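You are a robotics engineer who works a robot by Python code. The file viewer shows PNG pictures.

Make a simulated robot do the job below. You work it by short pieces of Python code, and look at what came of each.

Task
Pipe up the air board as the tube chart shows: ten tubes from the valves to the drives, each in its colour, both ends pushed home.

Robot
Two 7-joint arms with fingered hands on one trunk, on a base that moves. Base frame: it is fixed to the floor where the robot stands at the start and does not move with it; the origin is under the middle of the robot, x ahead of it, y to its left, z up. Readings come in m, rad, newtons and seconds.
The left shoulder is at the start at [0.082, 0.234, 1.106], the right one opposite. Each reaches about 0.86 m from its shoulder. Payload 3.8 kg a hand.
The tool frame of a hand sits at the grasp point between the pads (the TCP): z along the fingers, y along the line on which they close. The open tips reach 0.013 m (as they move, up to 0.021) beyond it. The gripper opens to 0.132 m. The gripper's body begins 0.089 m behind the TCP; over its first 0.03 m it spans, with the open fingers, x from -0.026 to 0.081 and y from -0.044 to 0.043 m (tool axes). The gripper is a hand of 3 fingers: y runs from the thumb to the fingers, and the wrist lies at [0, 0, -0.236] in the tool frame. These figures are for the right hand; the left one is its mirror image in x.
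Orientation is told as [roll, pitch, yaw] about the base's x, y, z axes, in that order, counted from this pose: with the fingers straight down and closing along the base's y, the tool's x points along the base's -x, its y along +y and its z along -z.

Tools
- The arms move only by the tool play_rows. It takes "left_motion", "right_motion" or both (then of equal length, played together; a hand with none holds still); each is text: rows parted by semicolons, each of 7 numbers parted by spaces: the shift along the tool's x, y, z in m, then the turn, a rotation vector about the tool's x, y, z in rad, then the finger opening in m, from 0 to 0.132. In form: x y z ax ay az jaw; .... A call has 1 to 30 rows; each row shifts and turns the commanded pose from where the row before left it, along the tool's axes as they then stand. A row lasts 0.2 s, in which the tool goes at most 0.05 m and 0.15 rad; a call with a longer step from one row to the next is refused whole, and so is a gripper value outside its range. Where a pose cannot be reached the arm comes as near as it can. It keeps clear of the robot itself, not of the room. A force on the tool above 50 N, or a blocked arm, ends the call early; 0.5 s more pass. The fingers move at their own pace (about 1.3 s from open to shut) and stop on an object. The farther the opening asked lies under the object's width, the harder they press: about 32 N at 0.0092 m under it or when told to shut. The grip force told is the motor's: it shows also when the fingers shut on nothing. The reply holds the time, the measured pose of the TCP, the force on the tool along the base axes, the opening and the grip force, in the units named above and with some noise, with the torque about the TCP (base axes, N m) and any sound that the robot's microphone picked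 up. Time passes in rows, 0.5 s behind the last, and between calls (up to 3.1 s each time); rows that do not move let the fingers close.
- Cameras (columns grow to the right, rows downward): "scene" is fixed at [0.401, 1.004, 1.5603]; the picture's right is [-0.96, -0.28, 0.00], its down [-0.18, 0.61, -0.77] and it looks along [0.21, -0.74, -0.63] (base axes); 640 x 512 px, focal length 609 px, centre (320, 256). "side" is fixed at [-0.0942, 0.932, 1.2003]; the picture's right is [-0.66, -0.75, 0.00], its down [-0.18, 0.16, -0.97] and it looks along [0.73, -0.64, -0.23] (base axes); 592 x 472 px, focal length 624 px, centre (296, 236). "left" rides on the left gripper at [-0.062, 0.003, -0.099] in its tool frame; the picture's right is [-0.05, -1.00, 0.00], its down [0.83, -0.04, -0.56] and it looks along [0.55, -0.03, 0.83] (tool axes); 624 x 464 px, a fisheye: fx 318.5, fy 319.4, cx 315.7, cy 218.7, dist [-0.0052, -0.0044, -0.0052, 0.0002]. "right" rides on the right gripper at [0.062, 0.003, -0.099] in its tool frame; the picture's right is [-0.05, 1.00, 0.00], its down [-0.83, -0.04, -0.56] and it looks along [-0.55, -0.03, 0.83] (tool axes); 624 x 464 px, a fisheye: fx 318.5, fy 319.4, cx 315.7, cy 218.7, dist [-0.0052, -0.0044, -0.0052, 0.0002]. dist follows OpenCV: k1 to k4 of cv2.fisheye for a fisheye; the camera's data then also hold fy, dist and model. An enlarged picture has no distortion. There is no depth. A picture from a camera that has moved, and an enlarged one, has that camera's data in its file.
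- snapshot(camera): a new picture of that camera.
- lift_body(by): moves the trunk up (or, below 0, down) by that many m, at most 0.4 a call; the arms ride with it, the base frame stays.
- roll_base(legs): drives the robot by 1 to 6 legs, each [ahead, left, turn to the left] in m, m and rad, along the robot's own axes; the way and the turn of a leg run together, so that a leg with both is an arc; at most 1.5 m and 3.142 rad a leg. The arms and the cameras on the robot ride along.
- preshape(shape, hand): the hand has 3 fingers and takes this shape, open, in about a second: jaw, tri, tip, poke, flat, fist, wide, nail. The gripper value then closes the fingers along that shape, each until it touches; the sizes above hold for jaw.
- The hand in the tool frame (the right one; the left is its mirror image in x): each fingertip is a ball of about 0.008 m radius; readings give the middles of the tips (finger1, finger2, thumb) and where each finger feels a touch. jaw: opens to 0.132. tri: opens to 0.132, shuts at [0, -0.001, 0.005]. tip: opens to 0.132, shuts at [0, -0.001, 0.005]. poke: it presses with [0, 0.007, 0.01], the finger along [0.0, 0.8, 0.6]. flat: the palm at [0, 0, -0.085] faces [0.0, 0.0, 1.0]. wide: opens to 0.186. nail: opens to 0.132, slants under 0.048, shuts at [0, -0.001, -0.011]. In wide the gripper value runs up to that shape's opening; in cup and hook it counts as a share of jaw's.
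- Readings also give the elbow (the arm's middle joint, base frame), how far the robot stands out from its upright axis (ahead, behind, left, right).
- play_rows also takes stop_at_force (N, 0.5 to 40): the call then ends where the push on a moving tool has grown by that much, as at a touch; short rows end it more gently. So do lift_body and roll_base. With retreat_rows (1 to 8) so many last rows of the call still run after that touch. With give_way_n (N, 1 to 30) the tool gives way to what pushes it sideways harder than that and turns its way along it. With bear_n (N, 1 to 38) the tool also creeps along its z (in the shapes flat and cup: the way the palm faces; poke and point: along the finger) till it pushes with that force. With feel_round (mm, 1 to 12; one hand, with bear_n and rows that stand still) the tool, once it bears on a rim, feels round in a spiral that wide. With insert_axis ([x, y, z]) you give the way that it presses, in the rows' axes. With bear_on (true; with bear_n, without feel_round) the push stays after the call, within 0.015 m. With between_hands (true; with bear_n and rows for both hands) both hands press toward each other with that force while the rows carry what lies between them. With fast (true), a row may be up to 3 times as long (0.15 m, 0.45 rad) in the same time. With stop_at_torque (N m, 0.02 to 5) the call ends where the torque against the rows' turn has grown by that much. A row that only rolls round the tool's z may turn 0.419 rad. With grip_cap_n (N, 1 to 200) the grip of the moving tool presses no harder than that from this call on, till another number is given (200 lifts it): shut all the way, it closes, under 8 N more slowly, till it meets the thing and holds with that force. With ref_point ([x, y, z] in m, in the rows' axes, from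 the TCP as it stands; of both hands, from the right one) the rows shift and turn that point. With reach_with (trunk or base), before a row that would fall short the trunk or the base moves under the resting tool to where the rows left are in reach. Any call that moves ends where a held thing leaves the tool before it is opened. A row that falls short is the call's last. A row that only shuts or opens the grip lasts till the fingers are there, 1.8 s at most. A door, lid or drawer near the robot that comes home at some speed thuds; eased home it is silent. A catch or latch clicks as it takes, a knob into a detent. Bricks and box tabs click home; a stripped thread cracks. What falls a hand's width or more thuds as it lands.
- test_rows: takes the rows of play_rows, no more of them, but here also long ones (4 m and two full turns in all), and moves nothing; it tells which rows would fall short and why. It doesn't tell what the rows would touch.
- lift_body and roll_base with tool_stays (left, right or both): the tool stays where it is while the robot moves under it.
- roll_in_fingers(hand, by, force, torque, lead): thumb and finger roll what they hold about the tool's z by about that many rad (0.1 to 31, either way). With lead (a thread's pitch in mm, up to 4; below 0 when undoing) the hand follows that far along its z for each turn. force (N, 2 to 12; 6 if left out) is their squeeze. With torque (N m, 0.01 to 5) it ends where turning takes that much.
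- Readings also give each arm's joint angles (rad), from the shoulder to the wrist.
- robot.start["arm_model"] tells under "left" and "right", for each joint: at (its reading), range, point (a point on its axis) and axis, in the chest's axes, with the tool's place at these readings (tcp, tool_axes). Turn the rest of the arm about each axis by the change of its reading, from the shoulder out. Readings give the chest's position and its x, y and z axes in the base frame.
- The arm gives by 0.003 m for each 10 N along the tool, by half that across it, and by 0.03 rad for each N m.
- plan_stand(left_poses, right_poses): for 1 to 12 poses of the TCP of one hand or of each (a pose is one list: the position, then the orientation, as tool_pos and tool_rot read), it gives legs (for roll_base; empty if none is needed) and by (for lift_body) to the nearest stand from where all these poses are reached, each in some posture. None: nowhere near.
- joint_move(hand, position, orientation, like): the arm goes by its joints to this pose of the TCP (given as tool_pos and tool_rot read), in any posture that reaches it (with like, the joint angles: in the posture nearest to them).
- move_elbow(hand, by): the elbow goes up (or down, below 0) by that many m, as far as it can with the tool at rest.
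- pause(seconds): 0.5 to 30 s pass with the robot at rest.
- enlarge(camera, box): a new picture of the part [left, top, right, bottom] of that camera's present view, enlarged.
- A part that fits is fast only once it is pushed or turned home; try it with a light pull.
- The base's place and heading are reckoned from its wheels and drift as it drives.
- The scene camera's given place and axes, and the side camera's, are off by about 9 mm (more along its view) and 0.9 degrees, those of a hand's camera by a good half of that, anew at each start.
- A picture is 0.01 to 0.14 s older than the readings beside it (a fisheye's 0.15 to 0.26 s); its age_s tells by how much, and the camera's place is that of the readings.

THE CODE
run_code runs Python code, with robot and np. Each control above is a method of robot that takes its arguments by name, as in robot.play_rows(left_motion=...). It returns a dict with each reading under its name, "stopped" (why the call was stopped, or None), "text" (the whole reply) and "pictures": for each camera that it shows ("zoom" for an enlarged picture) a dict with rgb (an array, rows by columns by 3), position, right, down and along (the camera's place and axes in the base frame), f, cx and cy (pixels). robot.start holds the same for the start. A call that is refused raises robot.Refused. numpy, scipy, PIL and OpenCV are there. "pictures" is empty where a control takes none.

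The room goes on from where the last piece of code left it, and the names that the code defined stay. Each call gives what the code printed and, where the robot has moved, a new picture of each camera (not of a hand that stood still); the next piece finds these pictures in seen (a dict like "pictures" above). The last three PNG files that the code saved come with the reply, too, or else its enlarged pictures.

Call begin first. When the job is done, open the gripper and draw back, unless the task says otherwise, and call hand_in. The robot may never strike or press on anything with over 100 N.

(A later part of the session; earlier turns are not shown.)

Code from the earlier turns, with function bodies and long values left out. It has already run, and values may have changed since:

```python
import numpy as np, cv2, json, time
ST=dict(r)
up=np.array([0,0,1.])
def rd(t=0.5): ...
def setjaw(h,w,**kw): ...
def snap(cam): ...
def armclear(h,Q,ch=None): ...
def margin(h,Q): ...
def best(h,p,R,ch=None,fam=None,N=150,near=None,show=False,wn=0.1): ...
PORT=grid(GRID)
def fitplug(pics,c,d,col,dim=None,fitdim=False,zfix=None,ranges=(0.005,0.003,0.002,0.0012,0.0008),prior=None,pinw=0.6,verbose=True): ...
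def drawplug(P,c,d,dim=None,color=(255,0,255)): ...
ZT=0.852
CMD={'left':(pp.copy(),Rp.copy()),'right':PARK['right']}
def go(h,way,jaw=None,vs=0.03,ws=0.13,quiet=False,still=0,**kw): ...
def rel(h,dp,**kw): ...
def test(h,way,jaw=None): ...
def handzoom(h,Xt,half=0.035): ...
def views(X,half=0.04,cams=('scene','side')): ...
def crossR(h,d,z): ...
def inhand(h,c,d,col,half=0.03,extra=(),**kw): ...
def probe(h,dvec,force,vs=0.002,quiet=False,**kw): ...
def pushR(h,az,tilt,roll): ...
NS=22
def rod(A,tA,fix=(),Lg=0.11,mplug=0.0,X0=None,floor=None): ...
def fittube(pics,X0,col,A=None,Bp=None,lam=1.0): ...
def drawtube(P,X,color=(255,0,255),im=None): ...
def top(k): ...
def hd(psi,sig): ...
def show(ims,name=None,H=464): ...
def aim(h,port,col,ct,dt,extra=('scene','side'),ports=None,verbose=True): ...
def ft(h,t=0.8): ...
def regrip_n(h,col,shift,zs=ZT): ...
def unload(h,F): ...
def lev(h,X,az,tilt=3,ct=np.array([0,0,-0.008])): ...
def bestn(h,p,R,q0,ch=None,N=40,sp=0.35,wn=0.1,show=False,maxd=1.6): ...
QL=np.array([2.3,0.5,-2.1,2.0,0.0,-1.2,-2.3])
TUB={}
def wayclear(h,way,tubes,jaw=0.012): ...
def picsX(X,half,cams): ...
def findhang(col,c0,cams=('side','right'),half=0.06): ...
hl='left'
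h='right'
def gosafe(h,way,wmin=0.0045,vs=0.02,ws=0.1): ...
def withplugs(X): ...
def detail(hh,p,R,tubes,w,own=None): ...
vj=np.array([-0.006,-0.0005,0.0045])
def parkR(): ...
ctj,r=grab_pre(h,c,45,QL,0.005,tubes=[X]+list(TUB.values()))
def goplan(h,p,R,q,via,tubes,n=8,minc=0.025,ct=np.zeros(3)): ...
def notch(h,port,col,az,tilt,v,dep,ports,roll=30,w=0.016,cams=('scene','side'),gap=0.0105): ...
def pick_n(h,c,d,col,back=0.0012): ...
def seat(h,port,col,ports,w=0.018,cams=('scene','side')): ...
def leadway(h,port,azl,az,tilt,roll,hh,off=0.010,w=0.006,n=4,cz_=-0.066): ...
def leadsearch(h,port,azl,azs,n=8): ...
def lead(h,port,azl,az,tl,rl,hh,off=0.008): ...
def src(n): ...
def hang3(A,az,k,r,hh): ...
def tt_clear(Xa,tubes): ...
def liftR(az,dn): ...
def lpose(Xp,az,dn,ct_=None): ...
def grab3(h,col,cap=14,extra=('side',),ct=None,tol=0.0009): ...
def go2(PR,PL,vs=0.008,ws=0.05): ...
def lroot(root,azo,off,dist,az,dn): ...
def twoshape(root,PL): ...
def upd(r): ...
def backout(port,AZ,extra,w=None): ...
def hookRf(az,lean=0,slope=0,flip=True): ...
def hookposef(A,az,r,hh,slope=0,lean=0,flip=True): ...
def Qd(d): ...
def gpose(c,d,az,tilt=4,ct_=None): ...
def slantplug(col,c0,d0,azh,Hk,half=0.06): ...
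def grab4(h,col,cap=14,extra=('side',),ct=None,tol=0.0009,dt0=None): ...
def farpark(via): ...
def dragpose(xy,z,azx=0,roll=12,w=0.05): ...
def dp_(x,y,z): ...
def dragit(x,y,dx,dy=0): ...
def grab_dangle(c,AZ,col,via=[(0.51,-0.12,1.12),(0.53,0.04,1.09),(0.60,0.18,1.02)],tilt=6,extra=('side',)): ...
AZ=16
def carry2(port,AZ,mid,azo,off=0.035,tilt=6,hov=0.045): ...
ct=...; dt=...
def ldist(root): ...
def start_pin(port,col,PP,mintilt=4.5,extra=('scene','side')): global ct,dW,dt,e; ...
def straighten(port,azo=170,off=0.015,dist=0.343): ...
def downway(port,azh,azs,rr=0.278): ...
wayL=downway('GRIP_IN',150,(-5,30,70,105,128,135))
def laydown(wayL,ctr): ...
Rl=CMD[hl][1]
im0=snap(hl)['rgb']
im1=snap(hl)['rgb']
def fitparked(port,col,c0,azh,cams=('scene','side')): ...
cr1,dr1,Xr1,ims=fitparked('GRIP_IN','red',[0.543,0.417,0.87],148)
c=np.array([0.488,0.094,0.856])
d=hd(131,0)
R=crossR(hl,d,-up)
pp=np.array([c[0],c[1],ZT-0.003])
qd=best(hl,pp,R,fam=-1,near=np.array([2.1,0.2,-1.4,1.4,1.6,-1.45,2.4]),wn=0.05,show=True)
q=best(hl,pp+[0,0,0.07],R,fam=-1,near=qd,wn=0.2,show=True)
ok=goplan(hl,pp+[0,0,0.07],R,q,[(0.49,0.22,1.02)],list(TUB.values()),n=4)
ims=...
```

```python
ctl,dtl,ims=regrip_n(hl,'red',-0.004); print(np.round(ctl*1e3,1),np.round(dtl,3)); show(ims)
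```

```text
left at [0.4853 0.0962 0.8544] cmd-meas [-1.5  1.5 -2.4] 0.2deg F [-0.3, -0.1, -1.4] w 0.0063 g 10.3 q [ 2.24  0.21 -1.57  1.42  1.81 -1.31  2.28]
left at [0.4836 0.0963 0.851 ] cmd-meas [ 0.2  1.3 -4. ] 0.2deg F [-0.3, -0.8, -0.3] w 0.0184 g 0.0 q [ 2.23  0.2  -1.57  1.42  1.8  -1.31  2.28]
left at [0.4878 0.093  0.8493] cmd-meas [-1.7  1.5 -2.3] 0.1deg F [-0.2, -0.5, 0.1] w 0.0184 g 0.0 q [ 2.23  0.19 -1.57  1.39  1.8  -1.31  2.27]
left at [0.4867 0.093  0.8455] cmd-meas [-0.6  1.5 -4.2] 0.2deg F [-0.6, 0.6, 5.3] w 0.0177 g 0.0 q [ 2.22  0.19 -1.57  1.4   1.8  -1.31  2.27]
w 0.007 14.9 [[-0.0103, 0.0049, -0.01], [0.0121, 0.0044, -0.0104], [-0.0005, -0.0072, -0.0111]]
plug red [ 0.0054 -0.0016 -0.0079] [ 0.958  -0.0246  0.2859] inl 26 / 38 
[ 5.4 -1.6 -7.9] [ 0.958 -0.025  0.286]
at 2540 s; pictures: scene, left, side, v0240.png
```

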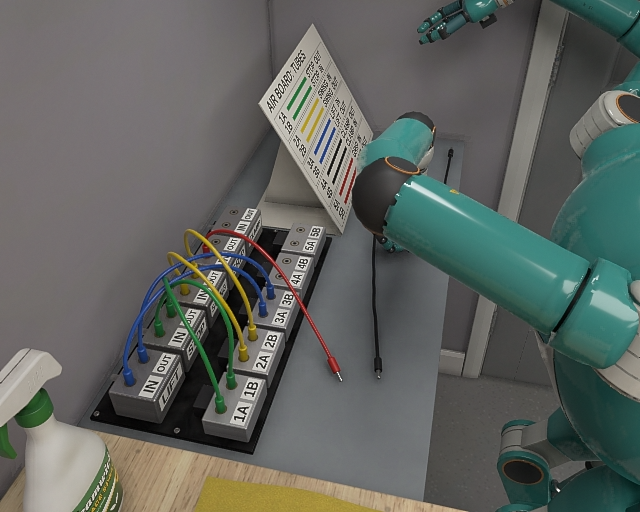

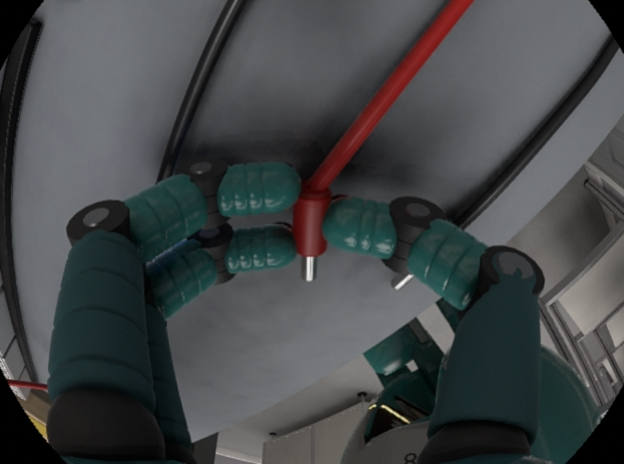

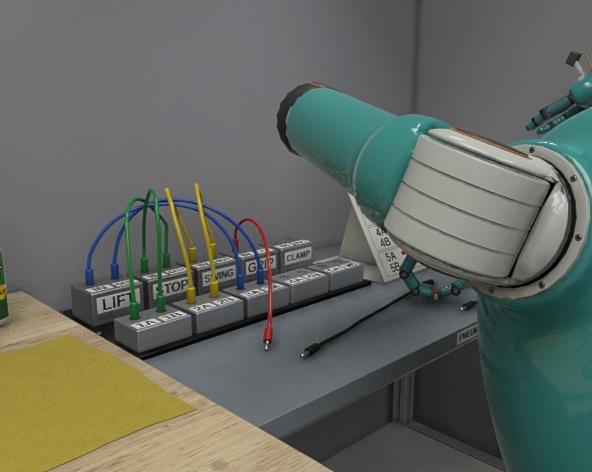

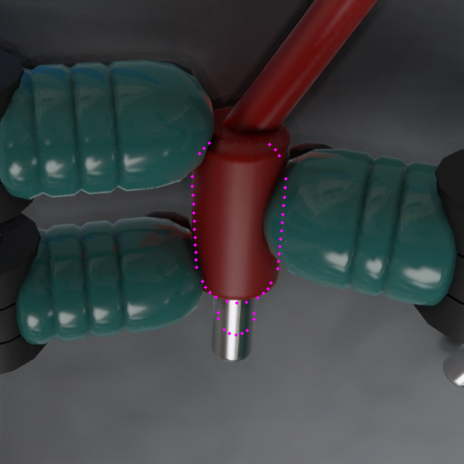

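```python
ctl,dtl,ims=inhand(hl,np.array([0.002,-0.0015,-0.009]),np.array([1.,0,0]),'red',ranges=(0.002,0.001,0.0008),prior=lambda c,d:[(c[2]+0.0085)*1000,d[2]*100])
def peel(wp,ctr):
    way=[lpose(*s) for s in wp]; tt=test(hl,way); ims=[]
    if 'every row' not in tt: print(tt[:500]); return False,ims
    for i,P in enumerate(way):
        go(hl,P,vs=0.01 if i<len(way)-2 else 0.004,ws=0.07,quiet=True); F,T=ft(hl,0.5); print(F,ST[hl+'_grip_width']); ims.append(views(np.array(ctr),0.15,('side',))[0]['rgb'])
        if np.linalg.norm(F)>2 or ST[hl+'_grip_width']<0.0035: return False,ims
    return True,ims
ok,im2=peel([([0.487,0.10,0.92],110,88),([0.49,0.12,1.0],75,80),([0.50,0.14,1.09],35,62),([0.51,0.16,1.18],-5,45),([0.52,0.17,1.235],-22,33),([0.52,0.17,1.275],-28,26)],[0.52,0.12,0.95]); show(ims+im2[2:])
```

```text
plug red [ 0.0026 -0.0015 -0.0085] [ 1.     -0.0094  0.    ] inl 32 / 41 
[0.2  0.   0.22] 0.007
left at [0.4922 0.1187 0.9944] cmd-meas [-1.1 -0.1 -3.2] 0.3deg F [-0.7, -0.8, -0.4] w 0.007 g 14.7 q [ 2.4   0.2  -1.37  1.26  1.89 -1.73  1.31]
[ 0.09  0.07 -0.39] 0.007
left at [0.5022 0.1401 1.0861] cmd-meas [ 0.1 -0.3 -4.8] 0.4deg F [0.0, 0.9, 0.8] w 0.0062 g 14.9 q [ 2.63  0.25 -1.4   1.37  1.79 -1.84  0.67]
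[-0.01 -0.01 -0.31] 0.0062
left at [0.513  0.1583 1.1761] cmd-meas [ 1.  -0.2 -3.9] 0.2deg F [0.1, -0.7, 0.2] w 0.0059 g 10.2 q [ 2.73  0.55 -1.3   1.78  1.55 -1.67  0.17]
[ 0.05 -0.05 -0.18] 0.0059
left at [0.5238 0.167  1.2313] cmd-meas [ 1.  -0.5 -3.1] 0.1deg F [0.4, 0.1, -0.4] w 0.0059 g 10.6 q [ 2.65  0.74 -1.17  1.96  1.35 -1.55 -0.06]
[-0.02 -0.26 -0.39] 0.0059
[ 0.27 -0.14 -0.25] 0.0059
at 2557 s; pictures: scene, left, side, v0241.png
```

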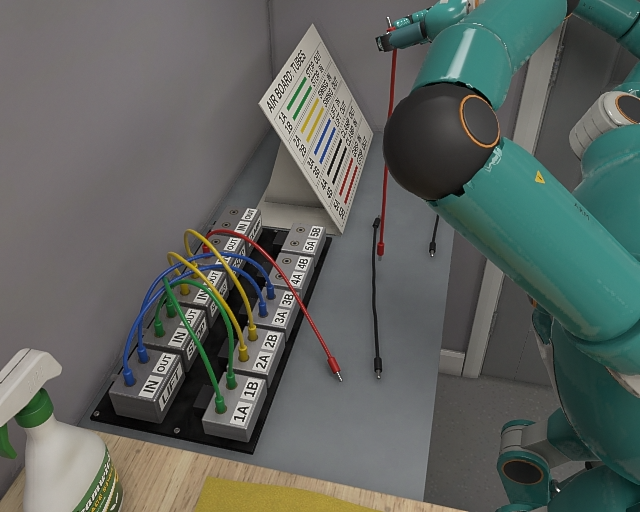

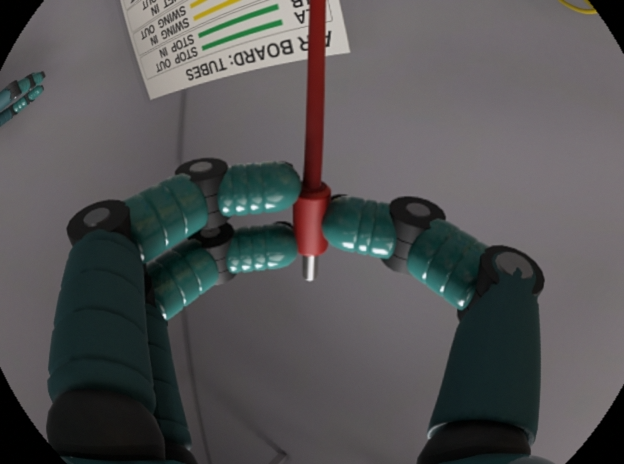

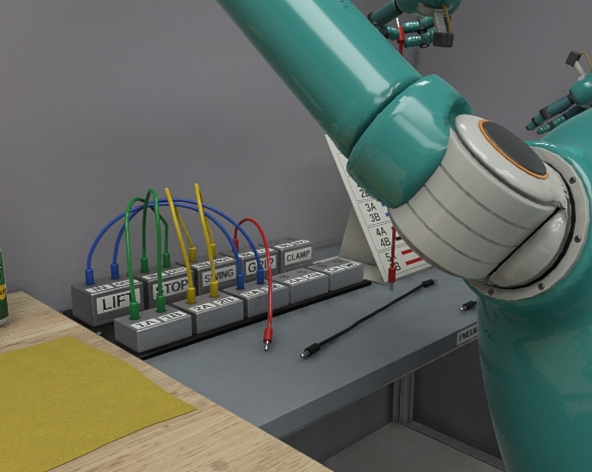

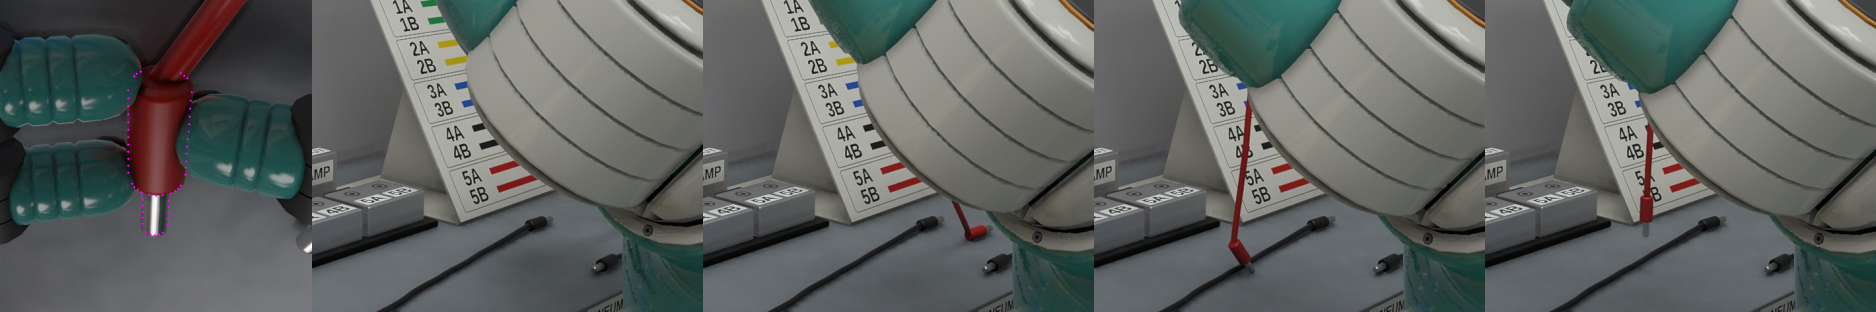

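```python
PS=PORT['GRIP_OUT']
for az in (8,12,16,20,24):
    Pi=lev(h,PS+[0,0,0.018],az,7,ctj); q=bestn(h,*Pi,QL,wn=0.02); T_={k:TUB[k] for k in ('r_1','b_b')}
    print(az,'ins',detail(h,*Pi,T_,0.008),None if q is None else (round(float(margin(h,q)),2),np.round(armclear(h,q)[0],3)),'| hover',detail(h,*lev(h,PS+[0,0,0.045],az,7,ctj),T_,0.008))
    R=pushR(h,az,10,30); print('    push',detail(h,top('GRIP_OUT')+[0,0,0.012]-R@vj,R,T_,0.016))
way=[lpose(*s) for s in [([0.55,0.18,1.35],-28,22),([0.67,0.20,1.358],-27,16),([0.775,0.205,1.356],-26,10)]]
tt=test(hl,way); print(tt[:200])
if 'every row' in tt:
    ok=gosafe(hl,way,wmin=0.0035,vs=0.008,ws=0.04); rd(2.0)
    c,ims=findhang('red',np.array([0.755,0.205,0.99]),cams=('side','scene'),half=0.04); print(c); show(ims)
```

```text
8 ins r_1 Tmid 12 | b_b p4 63 | drives F2mid -3 (0.52, np.float64(0.053)) | hover r_1 Tmid 4 | b_b p4 69 | drives F2mid 24
    push r_1 Tmid 11 | b_b p4 66 | drives Tkn 15
12 ins r_1 Tmid 14 | b_b p4 72 | drives F2mid -3 (0.5, np.float64(0.052)) | hover r_1 Tmid 6 | b_b p4 77 | drives F2mid 24
    push r_1 Tmid 13 | b_b p4 75 | drives Tmid 15
16 ins r_1 Tmid 16 | b_b Tbase 78 | drives F2mid -3 (0.5, np.float64(0.049)) | hover r_1 Tmid 8 | b_b Tbase 82 | drives F2mid 24
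    push r_1 Ttip 15 | b_b Tbase 80 | drives Tmid 15
20 ins r_1 Tmid 18 | b_b Tbase 83 | drives F2mid -3 (0.54, np.float64(0.046)) | hover r_1 Tmid 10 | b_b Tbase 86 | drives F2mid 24
    push r_1 Ttip 15 | b_b Tbase 84 | drives Tmid 15
24 ins r_1 Ttip 20 | b_b Tkn 87 | drives F2mid -3 (0.5, np.float64(0.043)) | hover r_1 Tmid 12 | b_b Tkn 89 | drives F2mid 24
    push r_1 Ttip 16 | b_b Tkn 87 | drives Tmid 15
every row is in reach
left at [0.5565 0.1764 1.3485] cmd-meas [-1.1 -1.  -4.1] 0.3deg F [0.0, -0.5, 0.6] w 0.0059 g 10.6 q [ 2.68  0.83 -1.09  1.8   1.29 -1.43 -0.35]
5.9 left at [0.6759 0.1979 1.3566] cmd-meas [ 0.1 -2.6 -3.4] 0.2deg F [-0.3, 0.1, 0.4] w 0.006 g 10.4 q [ 2.53  0.85 -1.14  1.61  1.12 -1.19 -0.52]
6.0 6.0 
blob [0.7554 0.2074 0.9906] [0.0008 0.0008]
plug red [0.7541 0.2097 0.9912] [-0.0208 -0.0009 -0.9998] inl 99 / 104 
[0.7541 0.2097 0.9912]
at 2569 s; pictures: scene, left, side, v0242.png
```

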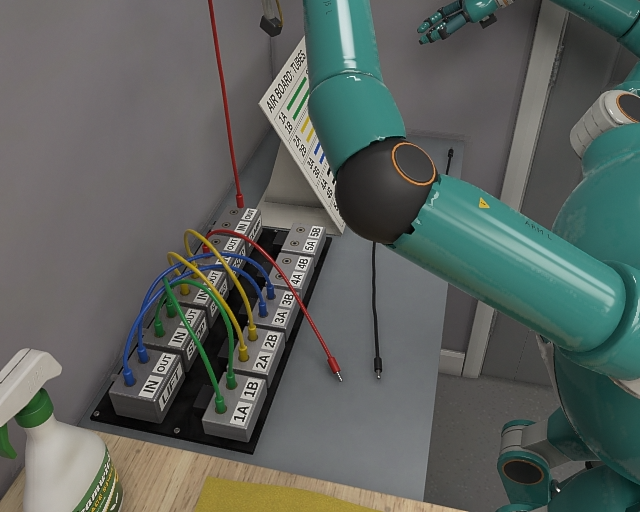

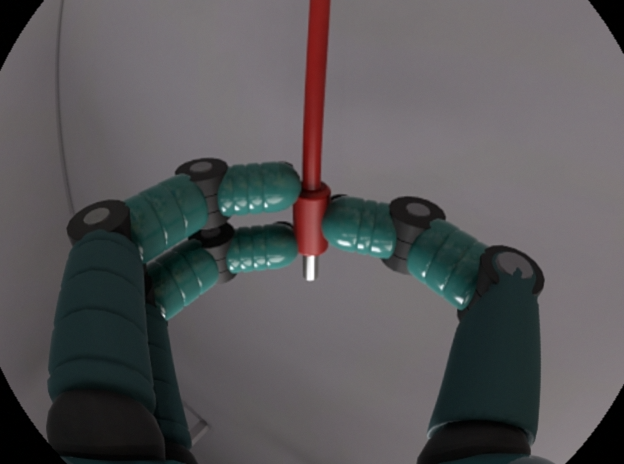

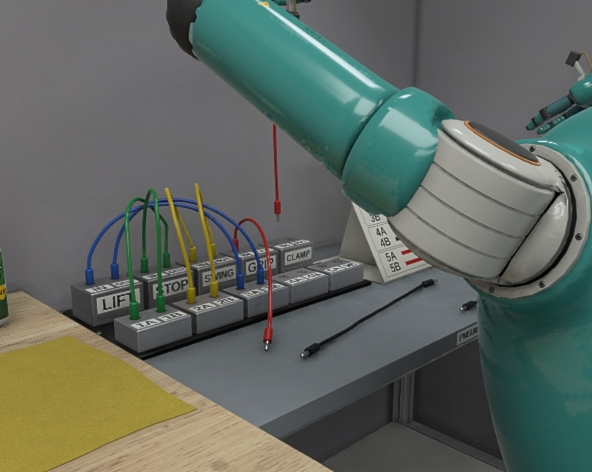

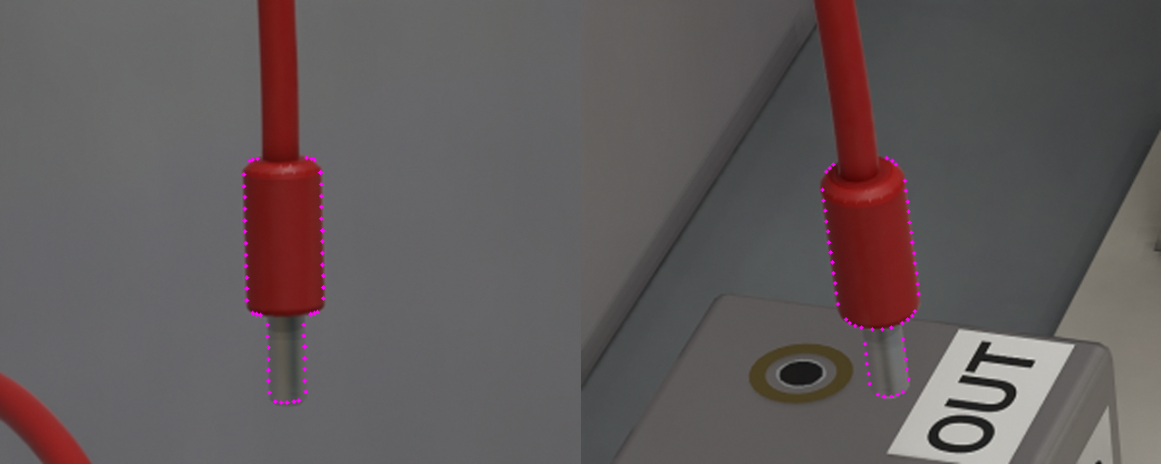

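```python
AZ=18; ct,dt,ims=grab_dangle(c,AZ,'red',via=[(0.51,-0.12,1.12),(0.53,0.04,1.09),(0.60,0.17,1.02)]); print(ct,dt); show(ims)
if ct is not None and ST[h+'_grip_width']>0.0035:
    ct=np.array([-0.003,0.0003,0.006])
    ok=carry2('GRIP_OUT',AZ,[],AZ+60,hov=0.042)
    PP=['GRIP_OUT','CLAMP_IN','CLAMP_OUT']
    if ok: ct,dt,e,dW,im2=aim(h,'GRIP_OUT','red',ct,dt,ports=PP); show(im2)
```

```text
[ 2.38  0.98 -2.26  2.22 -0.16 -1.26 -2.34] marg 0.30 arm 0.129 all 0.031
clear 0.025 other 0.211 tubes 0.039
NOT moved
None None
Traceback (most recent call last):
  File "code365", line 1, in <module>
    AZ=18; ct,dt,ims=grab_dangle(c,AZ,'red',via=[(0.51,-0.12,1.12),(0.53,0.04,1.09),(0.60,0.17,1.02)]); print(ct,dt); show(ims)
                                                                                                                      ~~~~^^^^^
  File "code73", line 6, in show
    Image.fromarray(np.hstack([cv2.resize(i,(int(i.shape[1]*H/i.shape[0]),H),interpolation=cv2.INTER_AREA) for i in ims])).save(f'v{NPIC[0]:04d}.png')
                    ~~~~~~~~~^^^^^^^^^^^^^^^^^^^^^^^^^^^^^^^^^^^^^^^^^^^^^^^^^^^^^^^^^^^^^^^^^^^^^^^^^^^^^^^^^^^^^^^^^^^^
ValueError: need at least one array to concatenate
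at 2570 s; pictures: scene, right, side
```

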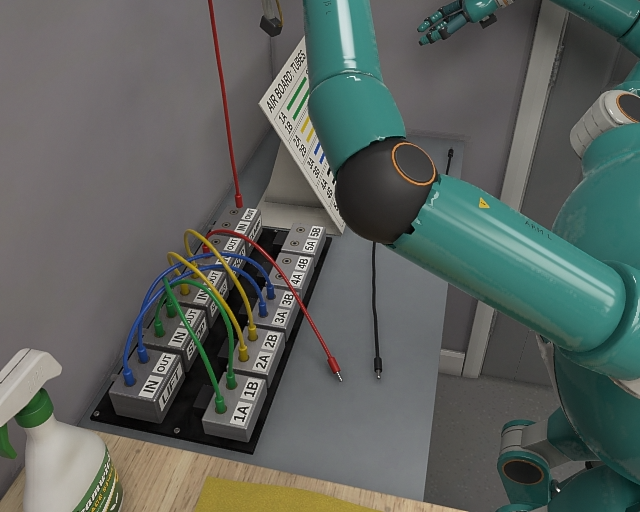

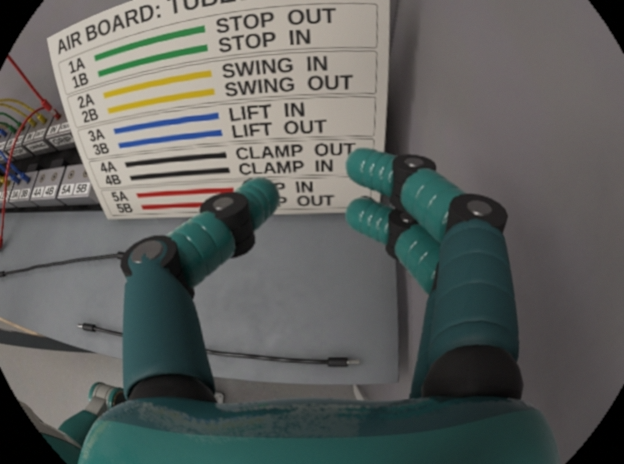

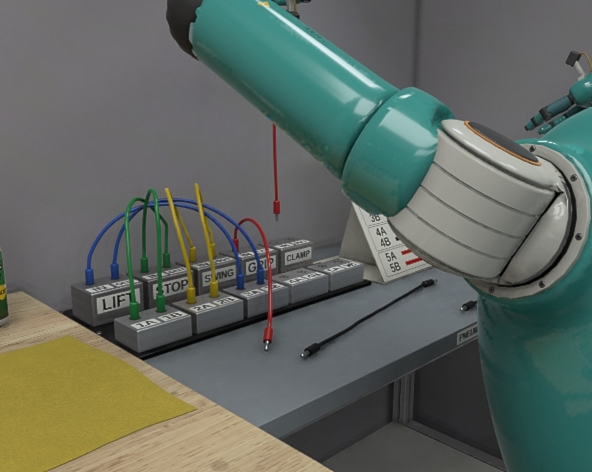

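```python
AZ=15; ct,dt,ims=grab_dangle(c,AZ,'red',via=[(0.51,-0.12,1.12),(0.52,0.05,1.09),(0.585,0.19,1.03)]); print(ct,dt)
if ims: show(ims)
if ct is not None and ST[h+'_grip_width']>0.0035:
    ct=np.array([-0.003,0.0003,0.006]); AZ=18
    ok=carry2('GRIP_OUT',AZ,[],AZ+60,hov=0.042)
    PP=['GRIP_OUT','CLAMP_IN','CLAMP_OUT']
    if ok: ct,dt,e,dW,im2=aim(h,'GRIP_OUT','red',ct,dt,ports=PP); show(im2)
```

```text
[ 2.39  0.93 -2.26  2.21 -0.09 -1.33 -2.33] marg 0.30 arm 0.129 all 0.035
clear 0.032 other 0.209 tubes 0.039
right at [0.7065 0.1961 0.998 ] cmd-meas [-0.1  0.3  0.4] 0.3deg F [-0.1, 0.7, 0.3] w 0.0309 g 0.0 q [ 2.35  0.94 -2.22  2.21 -0.1  -1.33 -2.35]
plug in tool [-3.3  1.3 55.2]
plug in tool [-3.3  1.2 55.2]
[[-2.1, 0.7, 4.5], [-1.9, 0.4, 4.4]] [-0.99  0.01  0.12]
w 0.0075 14.5 [[0.0079, 0.0061, 0.0062], [-0.0108, 0.0039, 0.0061], [-0.0002, -0.0057, 0.0053]]
plug red [-0.0036 -0.0005  0.0071] [-0.9882 -0.0995  0.1166] inl 31 / 41 
[-0.0036 -0.0005  0.0071] [-0.9882 -0.0995  0.1166]
room 0.022 tubes [0.154 0.117 0.083 0.195 0.103 0.064 0.01 ]
left-tubes 0.188 wall Tmid 48
go2 None err [np.float64(1.2), np.float64(3.6)] w 0.0074 0.0057
[-0.19 -0.05 -0.07] [-0.23  0.13  0.26]
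locate [('GRIP_OUT', 0.94)] dp [-0.3  0.6 -0.1] dr [0.01 0.   0.  ] res 0.01
ct [-2.1 -0.4  5. ] dt [-0.986 -0.123  0.112] tip-port [-2.   3.7 17.8] d [-0.028  0.121 -0.992] inl 74
at 2595 s; pictures: scene, right, left, side, v0244.png, v0245.png
```

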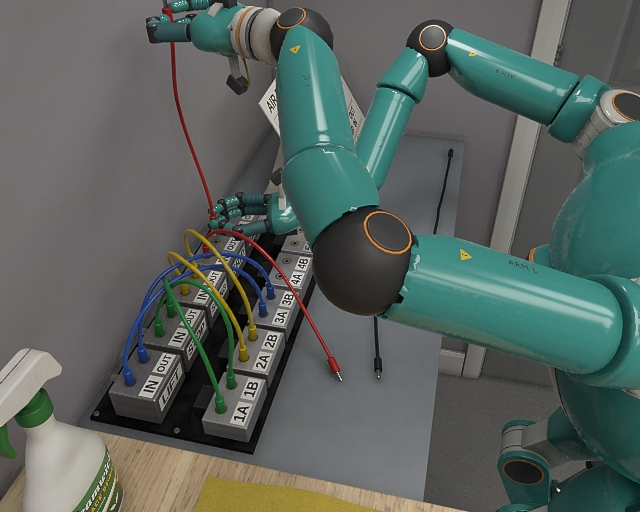

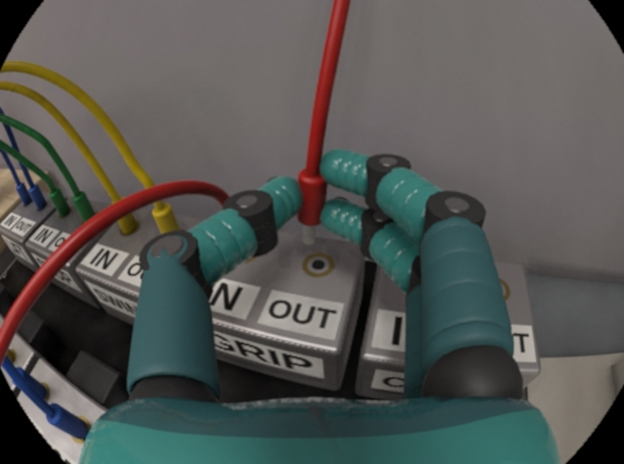

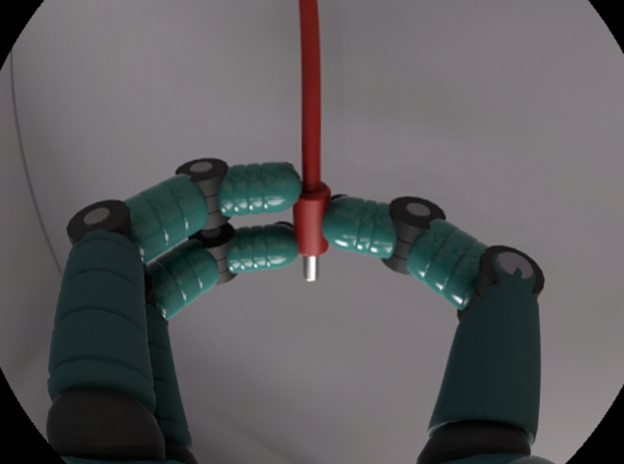

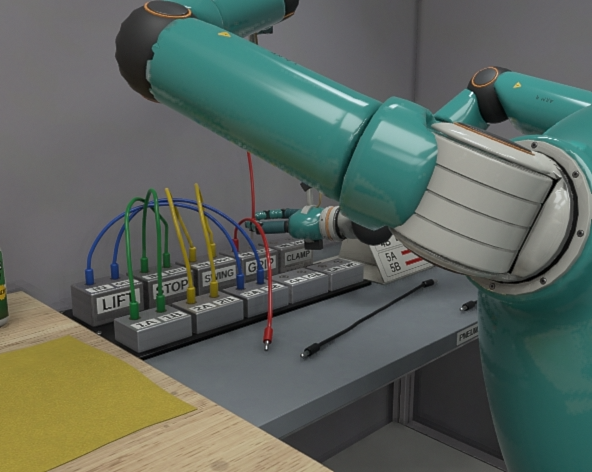

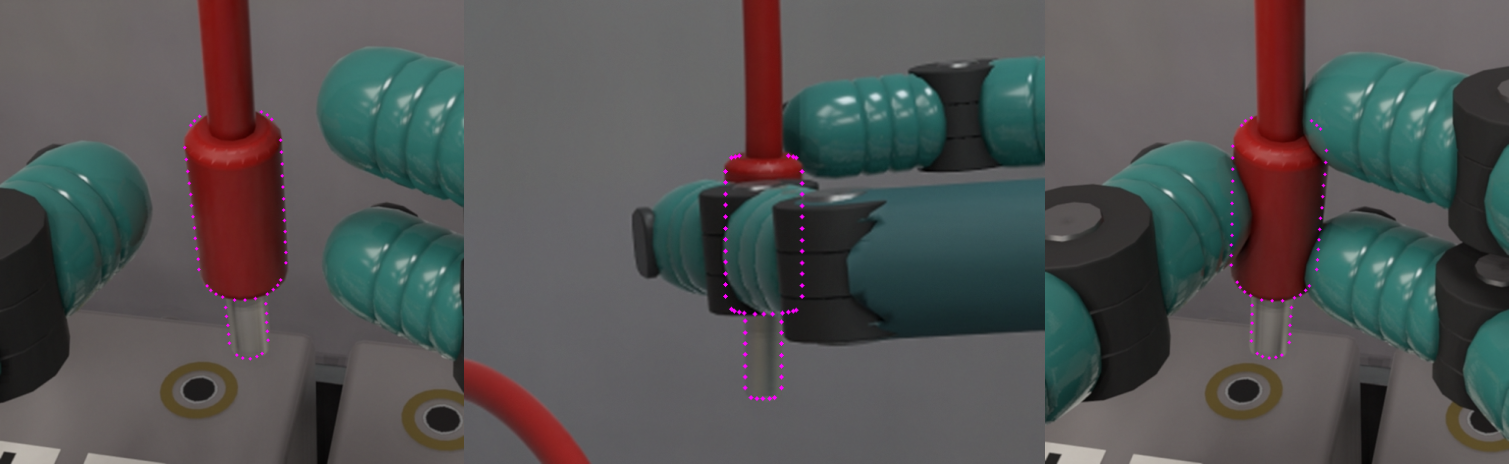

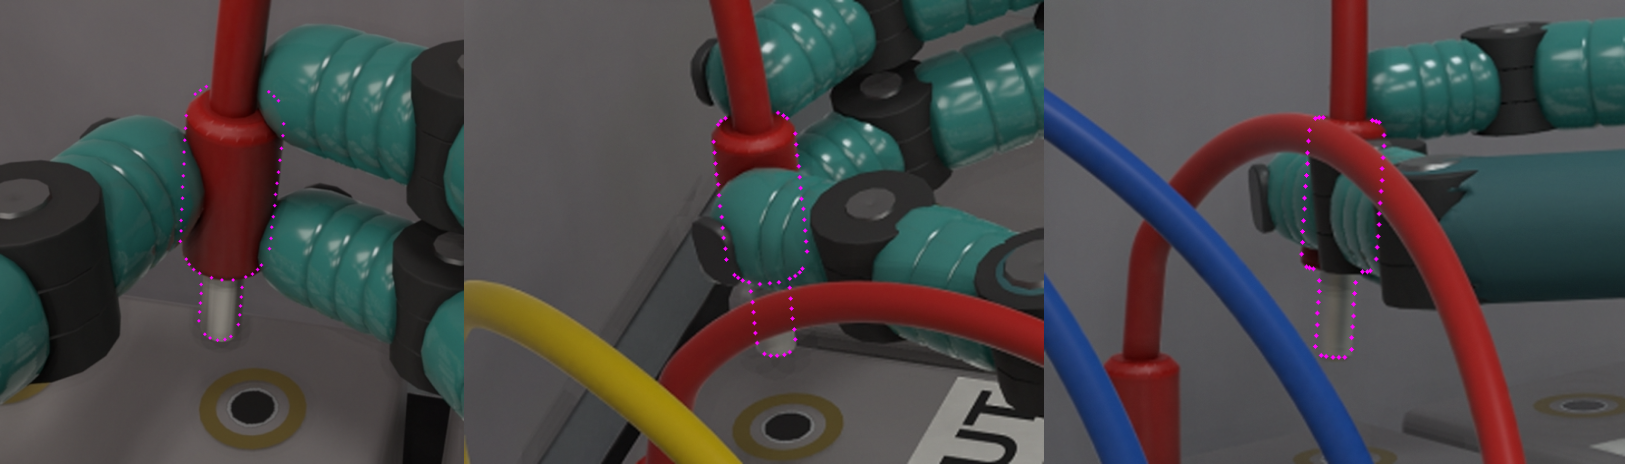

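```python
rel(hl,[0,0,-0.017],vs=0.005,quiet=True)
F,ims=start_pin('GRIP_OUT','red',PP); show(ims); print(ft(hl)[0])
if F is not None and e[2]<-0.006:
    unload(h,F); print('dist',ldist(PORT['GRIP_OUT']+[0,0,0.038+e[2]]))
    PN=['CLAMP_IN','CLAMP_OUT','4A']
    ptop,ims=notch(h,'GRIP_OUT','red',AZ,10,vj,-e[2],PN); show(ims+[snap(h)['rgb']])
```

```text
left at [0.8122 0.265  1.2912] cmd-meas [ 1.1 -2.3 -4.3] 0.2deg F [0.5, 0.2, -1.5] w 0.0057 g 10.7 q [ 2.22  0.91 -1.2   1.54  0.66 -0.86 -0.4 ]
locate [('GRIP_OUT', 0.84)] dp [0.5 1.5 0.3] dr [ 0.01 -0.    0.  ] res 0.01
ct [-1.3 -0.3  4. ] dt [-0.986 -0.126  0.106] tip-port [-0.4  0.1  5.2] d [-0.012  0.003 -1.   ] inl 79
in-hand tip change 1.4 mm
0.2/0.2 F[0.1, 0.1, -0.2] T0.05 w7.4
1.4/1.4 F[-0.2, -0.0, -0.2] T0.05 w7.4
2.6/2.2 F[-0.4, -0.4, 0.6] T0.03 w7.4
3.8/3.3 F[0.1, -0.3, 0.8] T0.03 w7.4
5.0/4.2 F[0.1, -0.1, 1.3] T0.06 w7.4
6.2/4.7 F[0.1, -0.3, 2.6] T0.06 w7.4
7.4/5.3 F[-0.1, 0.0, 3.6] T0.05 w7.4
8.6/6.6 F[0.0, -0.1, 3.4] T0.05 w7.4
9.8/8.3 F[-0.1, -0.3, 2.5] T0.08 w7.4
locate [('CLAMP_OUT', 0.62)] dp [ 0.2 -1.6  0.5] dr [-0.03 -0.    0.  ] res 0.01
ct [-2.5 -0.4  5.5] dt [-0.984 -0.111  0.14 ] tip-port [ 1.6 -1.1 -9.5] d [ 0.029  0.002 -1.   ] inl 47
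[0.12 0.25 0.26]
dist 0.33941749659465315
no rings
F [-0.07  0.04 -0.02]
GRIP_OUT depth 8.2 lean [-0.3  0.7] inl 91
notch error [-1.3 -1.   1. ]
at 2615 s; pictures: scene, right, left, side, v0246.png, v0247.png
```

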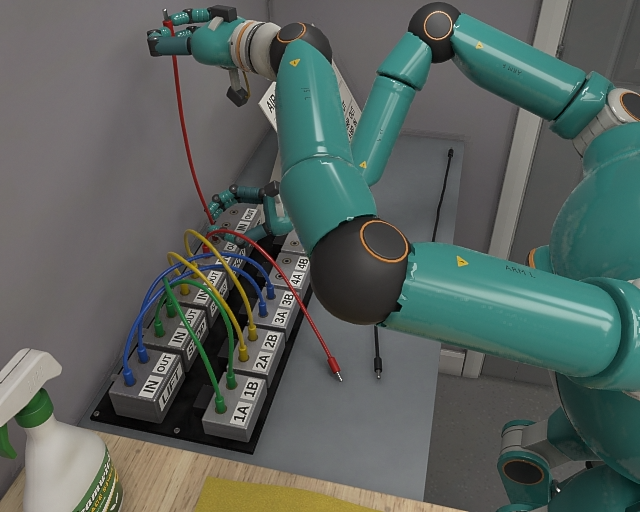

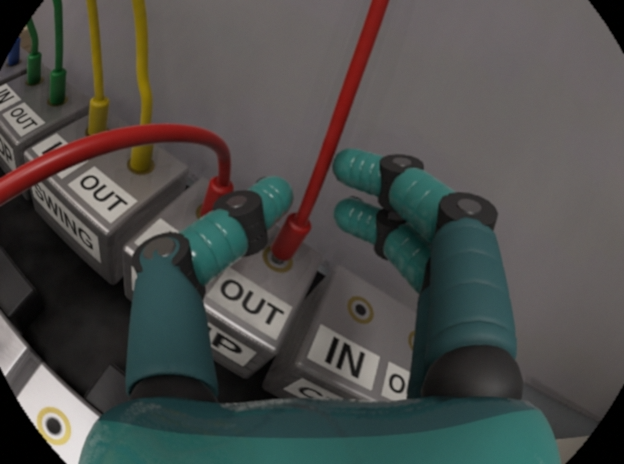

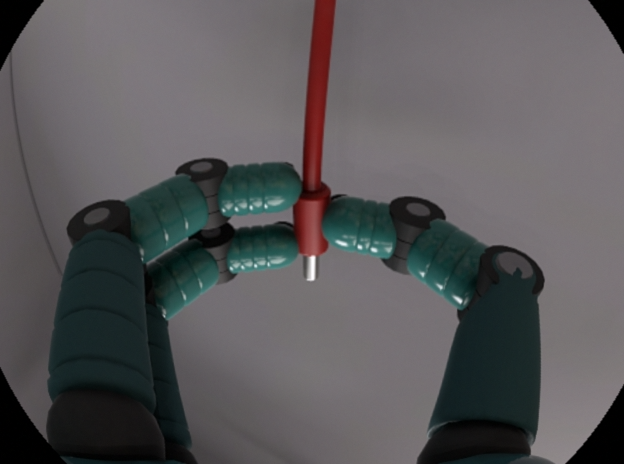

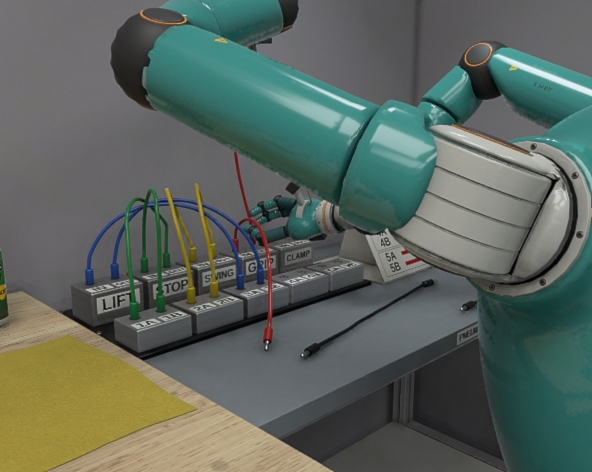

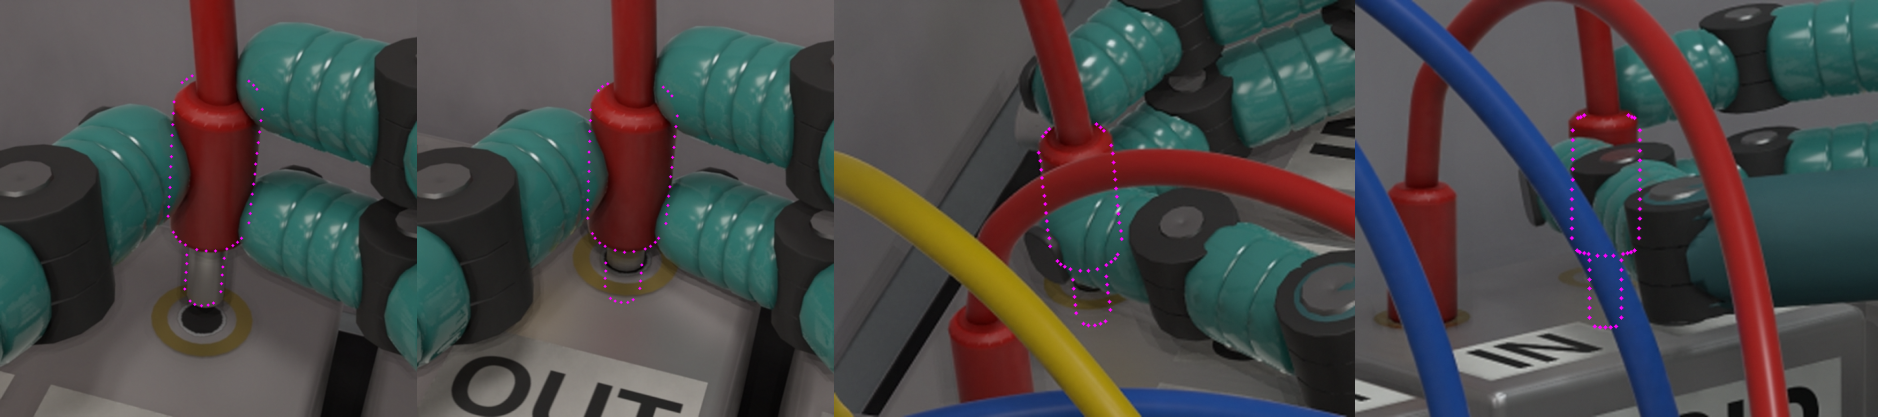

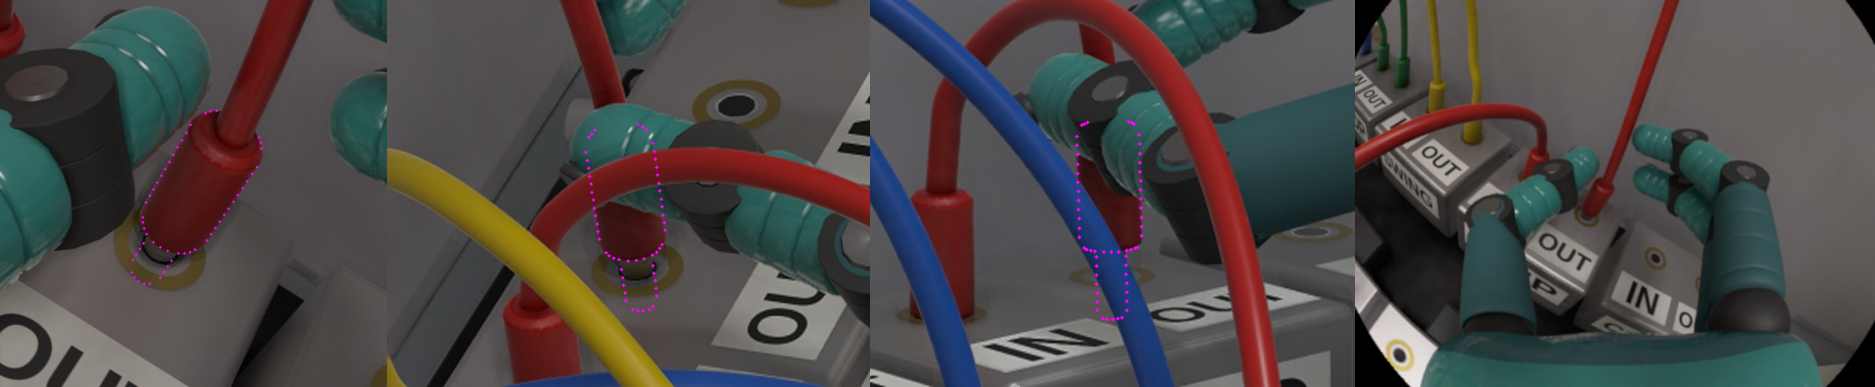

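```python
rel(hl,[0,0,-0.004],vs=0.003,quiet=True)
setjaw(h,0.0,grip_cap_n=14); rd(); print(ST[h+'_grip_width'],ft(h)[0],ft(hl)[0])
show([handzoom(h,vj,0.03)['rgb']]+[P['rgb'] for P in views(top('GRIP_OUT')+[0,0,0.01],0.03)])
```

```text
left at [0.813  0.2642 1.2875] cmd-meas [ 0.3 -1.5 -4.6] 0.2deg F [0.6, -0.9, 0.1] w 0.0057 g 10.7 q [ 2.23  0.92 -1.22  1.55  0.65 -0.86 -0.39]
0.0 [-0.75  0.27  0.69] [-0.08  0.   -0.83]
at 2620 s; pictures: scene, right, left, side, v0248.png
```

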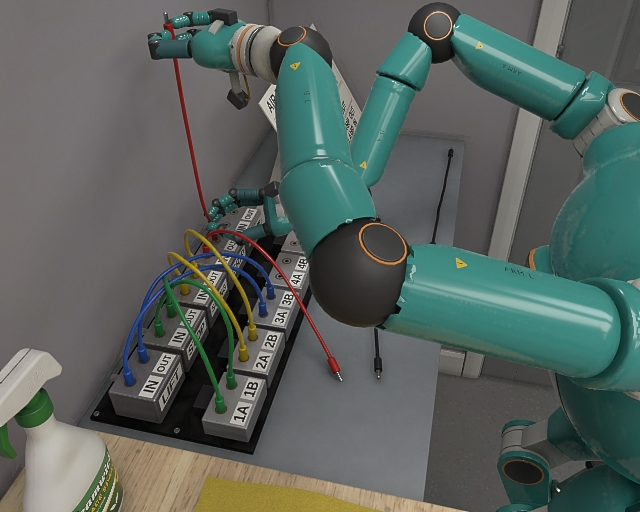

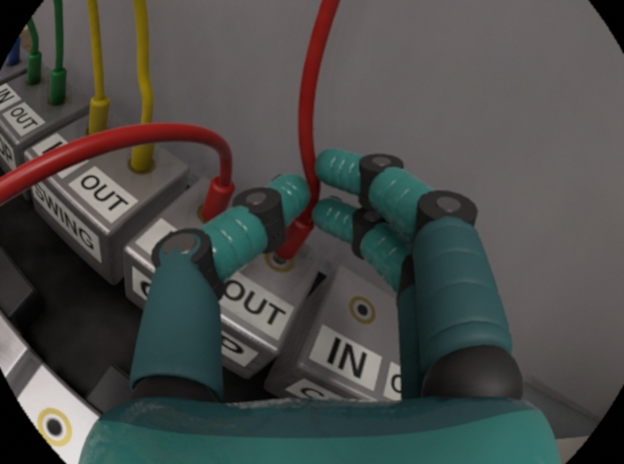

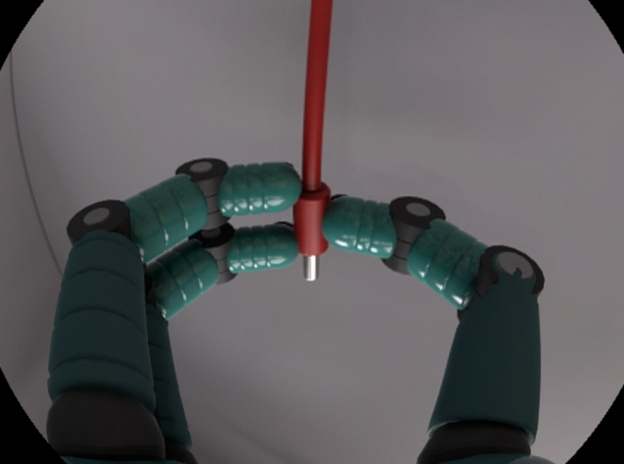

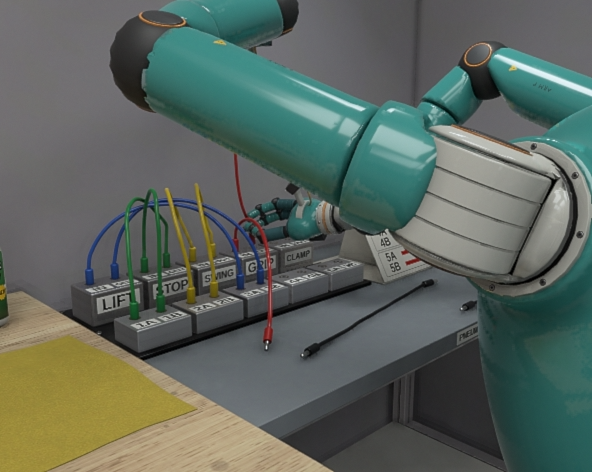

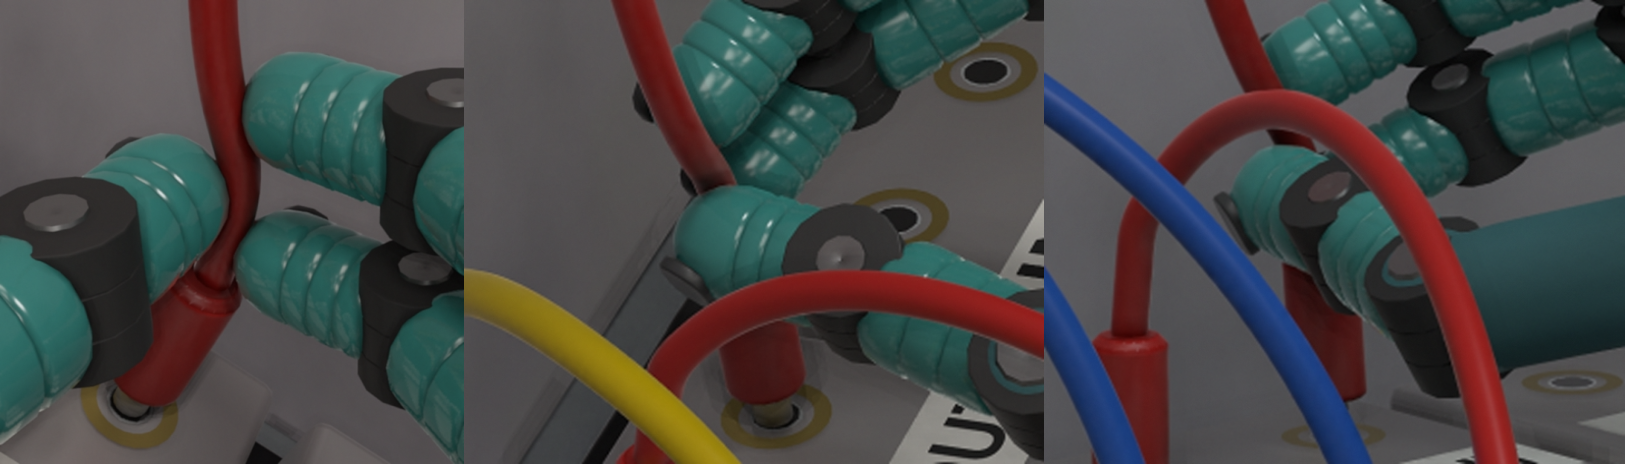

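```python
rel(hl,[0,0,-0.013],vs=0.004,quiet=True)
sn=seat(h,'GRIP_OUT','red',PN); print(sn,ST['left_grip_width'])
if sn:
    ok=backout('GRIP_OUT',AZ,[([0.72,0.205,0.985],16,10),([0.63,0.19,1.03],18,20)])
    if ok: ims=straighten('GRIP_OUT'); show(ims+[snap(h)['rgb']])
```

```text
left at [0.813  0.2639 1.2727] cmd-meas [ 0.3 -1.2 -2.8] 0.3deg F [0.0, 0.5, -0.2] w 0.0057 g 10.3 q [ 2.2   0.92 -1.21  1.57  0.62 -0.86 -0.36]
SOUND ['heard: snap']
0.7mm F[-0.1, 0.1, 2.4] w0.0 
1.2mm F[0.0, -0.4, 5.3] w0.0 
2.0mm F[-0.2, -0.3, 6.0] w0.0 
4.5mm F[-0.9, -0.3, 7.2] w0.0 
5.0mm F[-0.9, 0.3, 8.8] w0.0 
4.5mm F[-1.3, 0.2, 10.3] w0.0 
6.2mm F[-1.1, 0.4, 11.8] w0.0 
6.6mm F[-1.2, 0.7, 14.4] w0.0 
7.1mm F[-1.6, 0.8, 15.3] w0.0 
12.0mm F[-0.7, -0.3, 11.5] w0.0 ['heard: snap'] 
lat [-1.3  0.4  0. ]
right at [0.7924 0.2378 0.9445] cmd-meas [ 1.4 -2.6 -9.7] 1.0deg F [-1.4, 0.1, 13.6] w 0.0 g 14.2 q [ 2.34  0.67 -2.36  1.78 -0.1  -1.06 -2.65]
home push [-0.96 -0.08 13.4 ]
right at [0.7931 0.237  0.9468] cmd-meas [ 0.7 -1.8 -3.1] 0.3deg F [-0.8, 1.5, 5.2] w 0.0 g 14.1 q [ 2.35  0.68 -2.36  1.78 -0.09 -1.04 -2.66]
GRIP_OUT depth 14.6 lean [-0.6 -0.7] inl 63
True 0.0057
room 0.007 tubes [0.152 0.112 0.078 0.192 0.099 0.059 0.014]
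room 0.014 tubes [0.153 0.111 0.077 0.193 0.101 0.062 0.017]
room 0.014 tubes [0.157 0.11  0.073 0.196 0.106 0.068 0.02 ]
room 0.018 tubes [0.167 0.11  0.073 0.207 0.12  0.084 0.031]
room 0.040 tubes [0.197 0.126 0.091 0.236 0.162 0.127 0.051]
[0.19 0.14 0.15] [ 0.16  0.11 -0.12] [-0.14 -0.28 -0.07] [ 0.24 -0.11 -0.08] [ 0.11 -0.22 -0.18] left at [0.7897 0.2322 1.2834] cmd-meas [ 1.3 -1.  -4.1] 0.2deg F [-0.2, 0.4, 0.1] w 0.006 g 10.1 q [ 2.22  0.86 -1.2   1.61  0.57 -0.95 -0.31]
0.337 [-0.02 -0.03 -0.27] 0.006
left at [0.7895 0.2323 1.2873] cmd-meas [ 1.5 -1.1 -4. ] 0.2deg F [0.6, 0.6, 0.4] w 0.006 g 10.4 q [ 2.23  0.86 -1.2   1.6   0.58 -0.95 -0.32]
0.339 [ 0.38  0.02 -0.69] 0.006
left at [0.7914 0.2331 1.2889] cmd-meas [-0.4 -1.9 -3.6] 0.1deg F [0.0, -0.4, -3.0] w 0.0056 g 14.7 q [ 2.23  0.86 -1.2   1.6   0.58 -0.95 -0.33]
0.341 [ 0.05 -0.32 -2.45] 0.005
at 2657 s; pictures: scene, right, left, side, v0249.png, v0250.png
```

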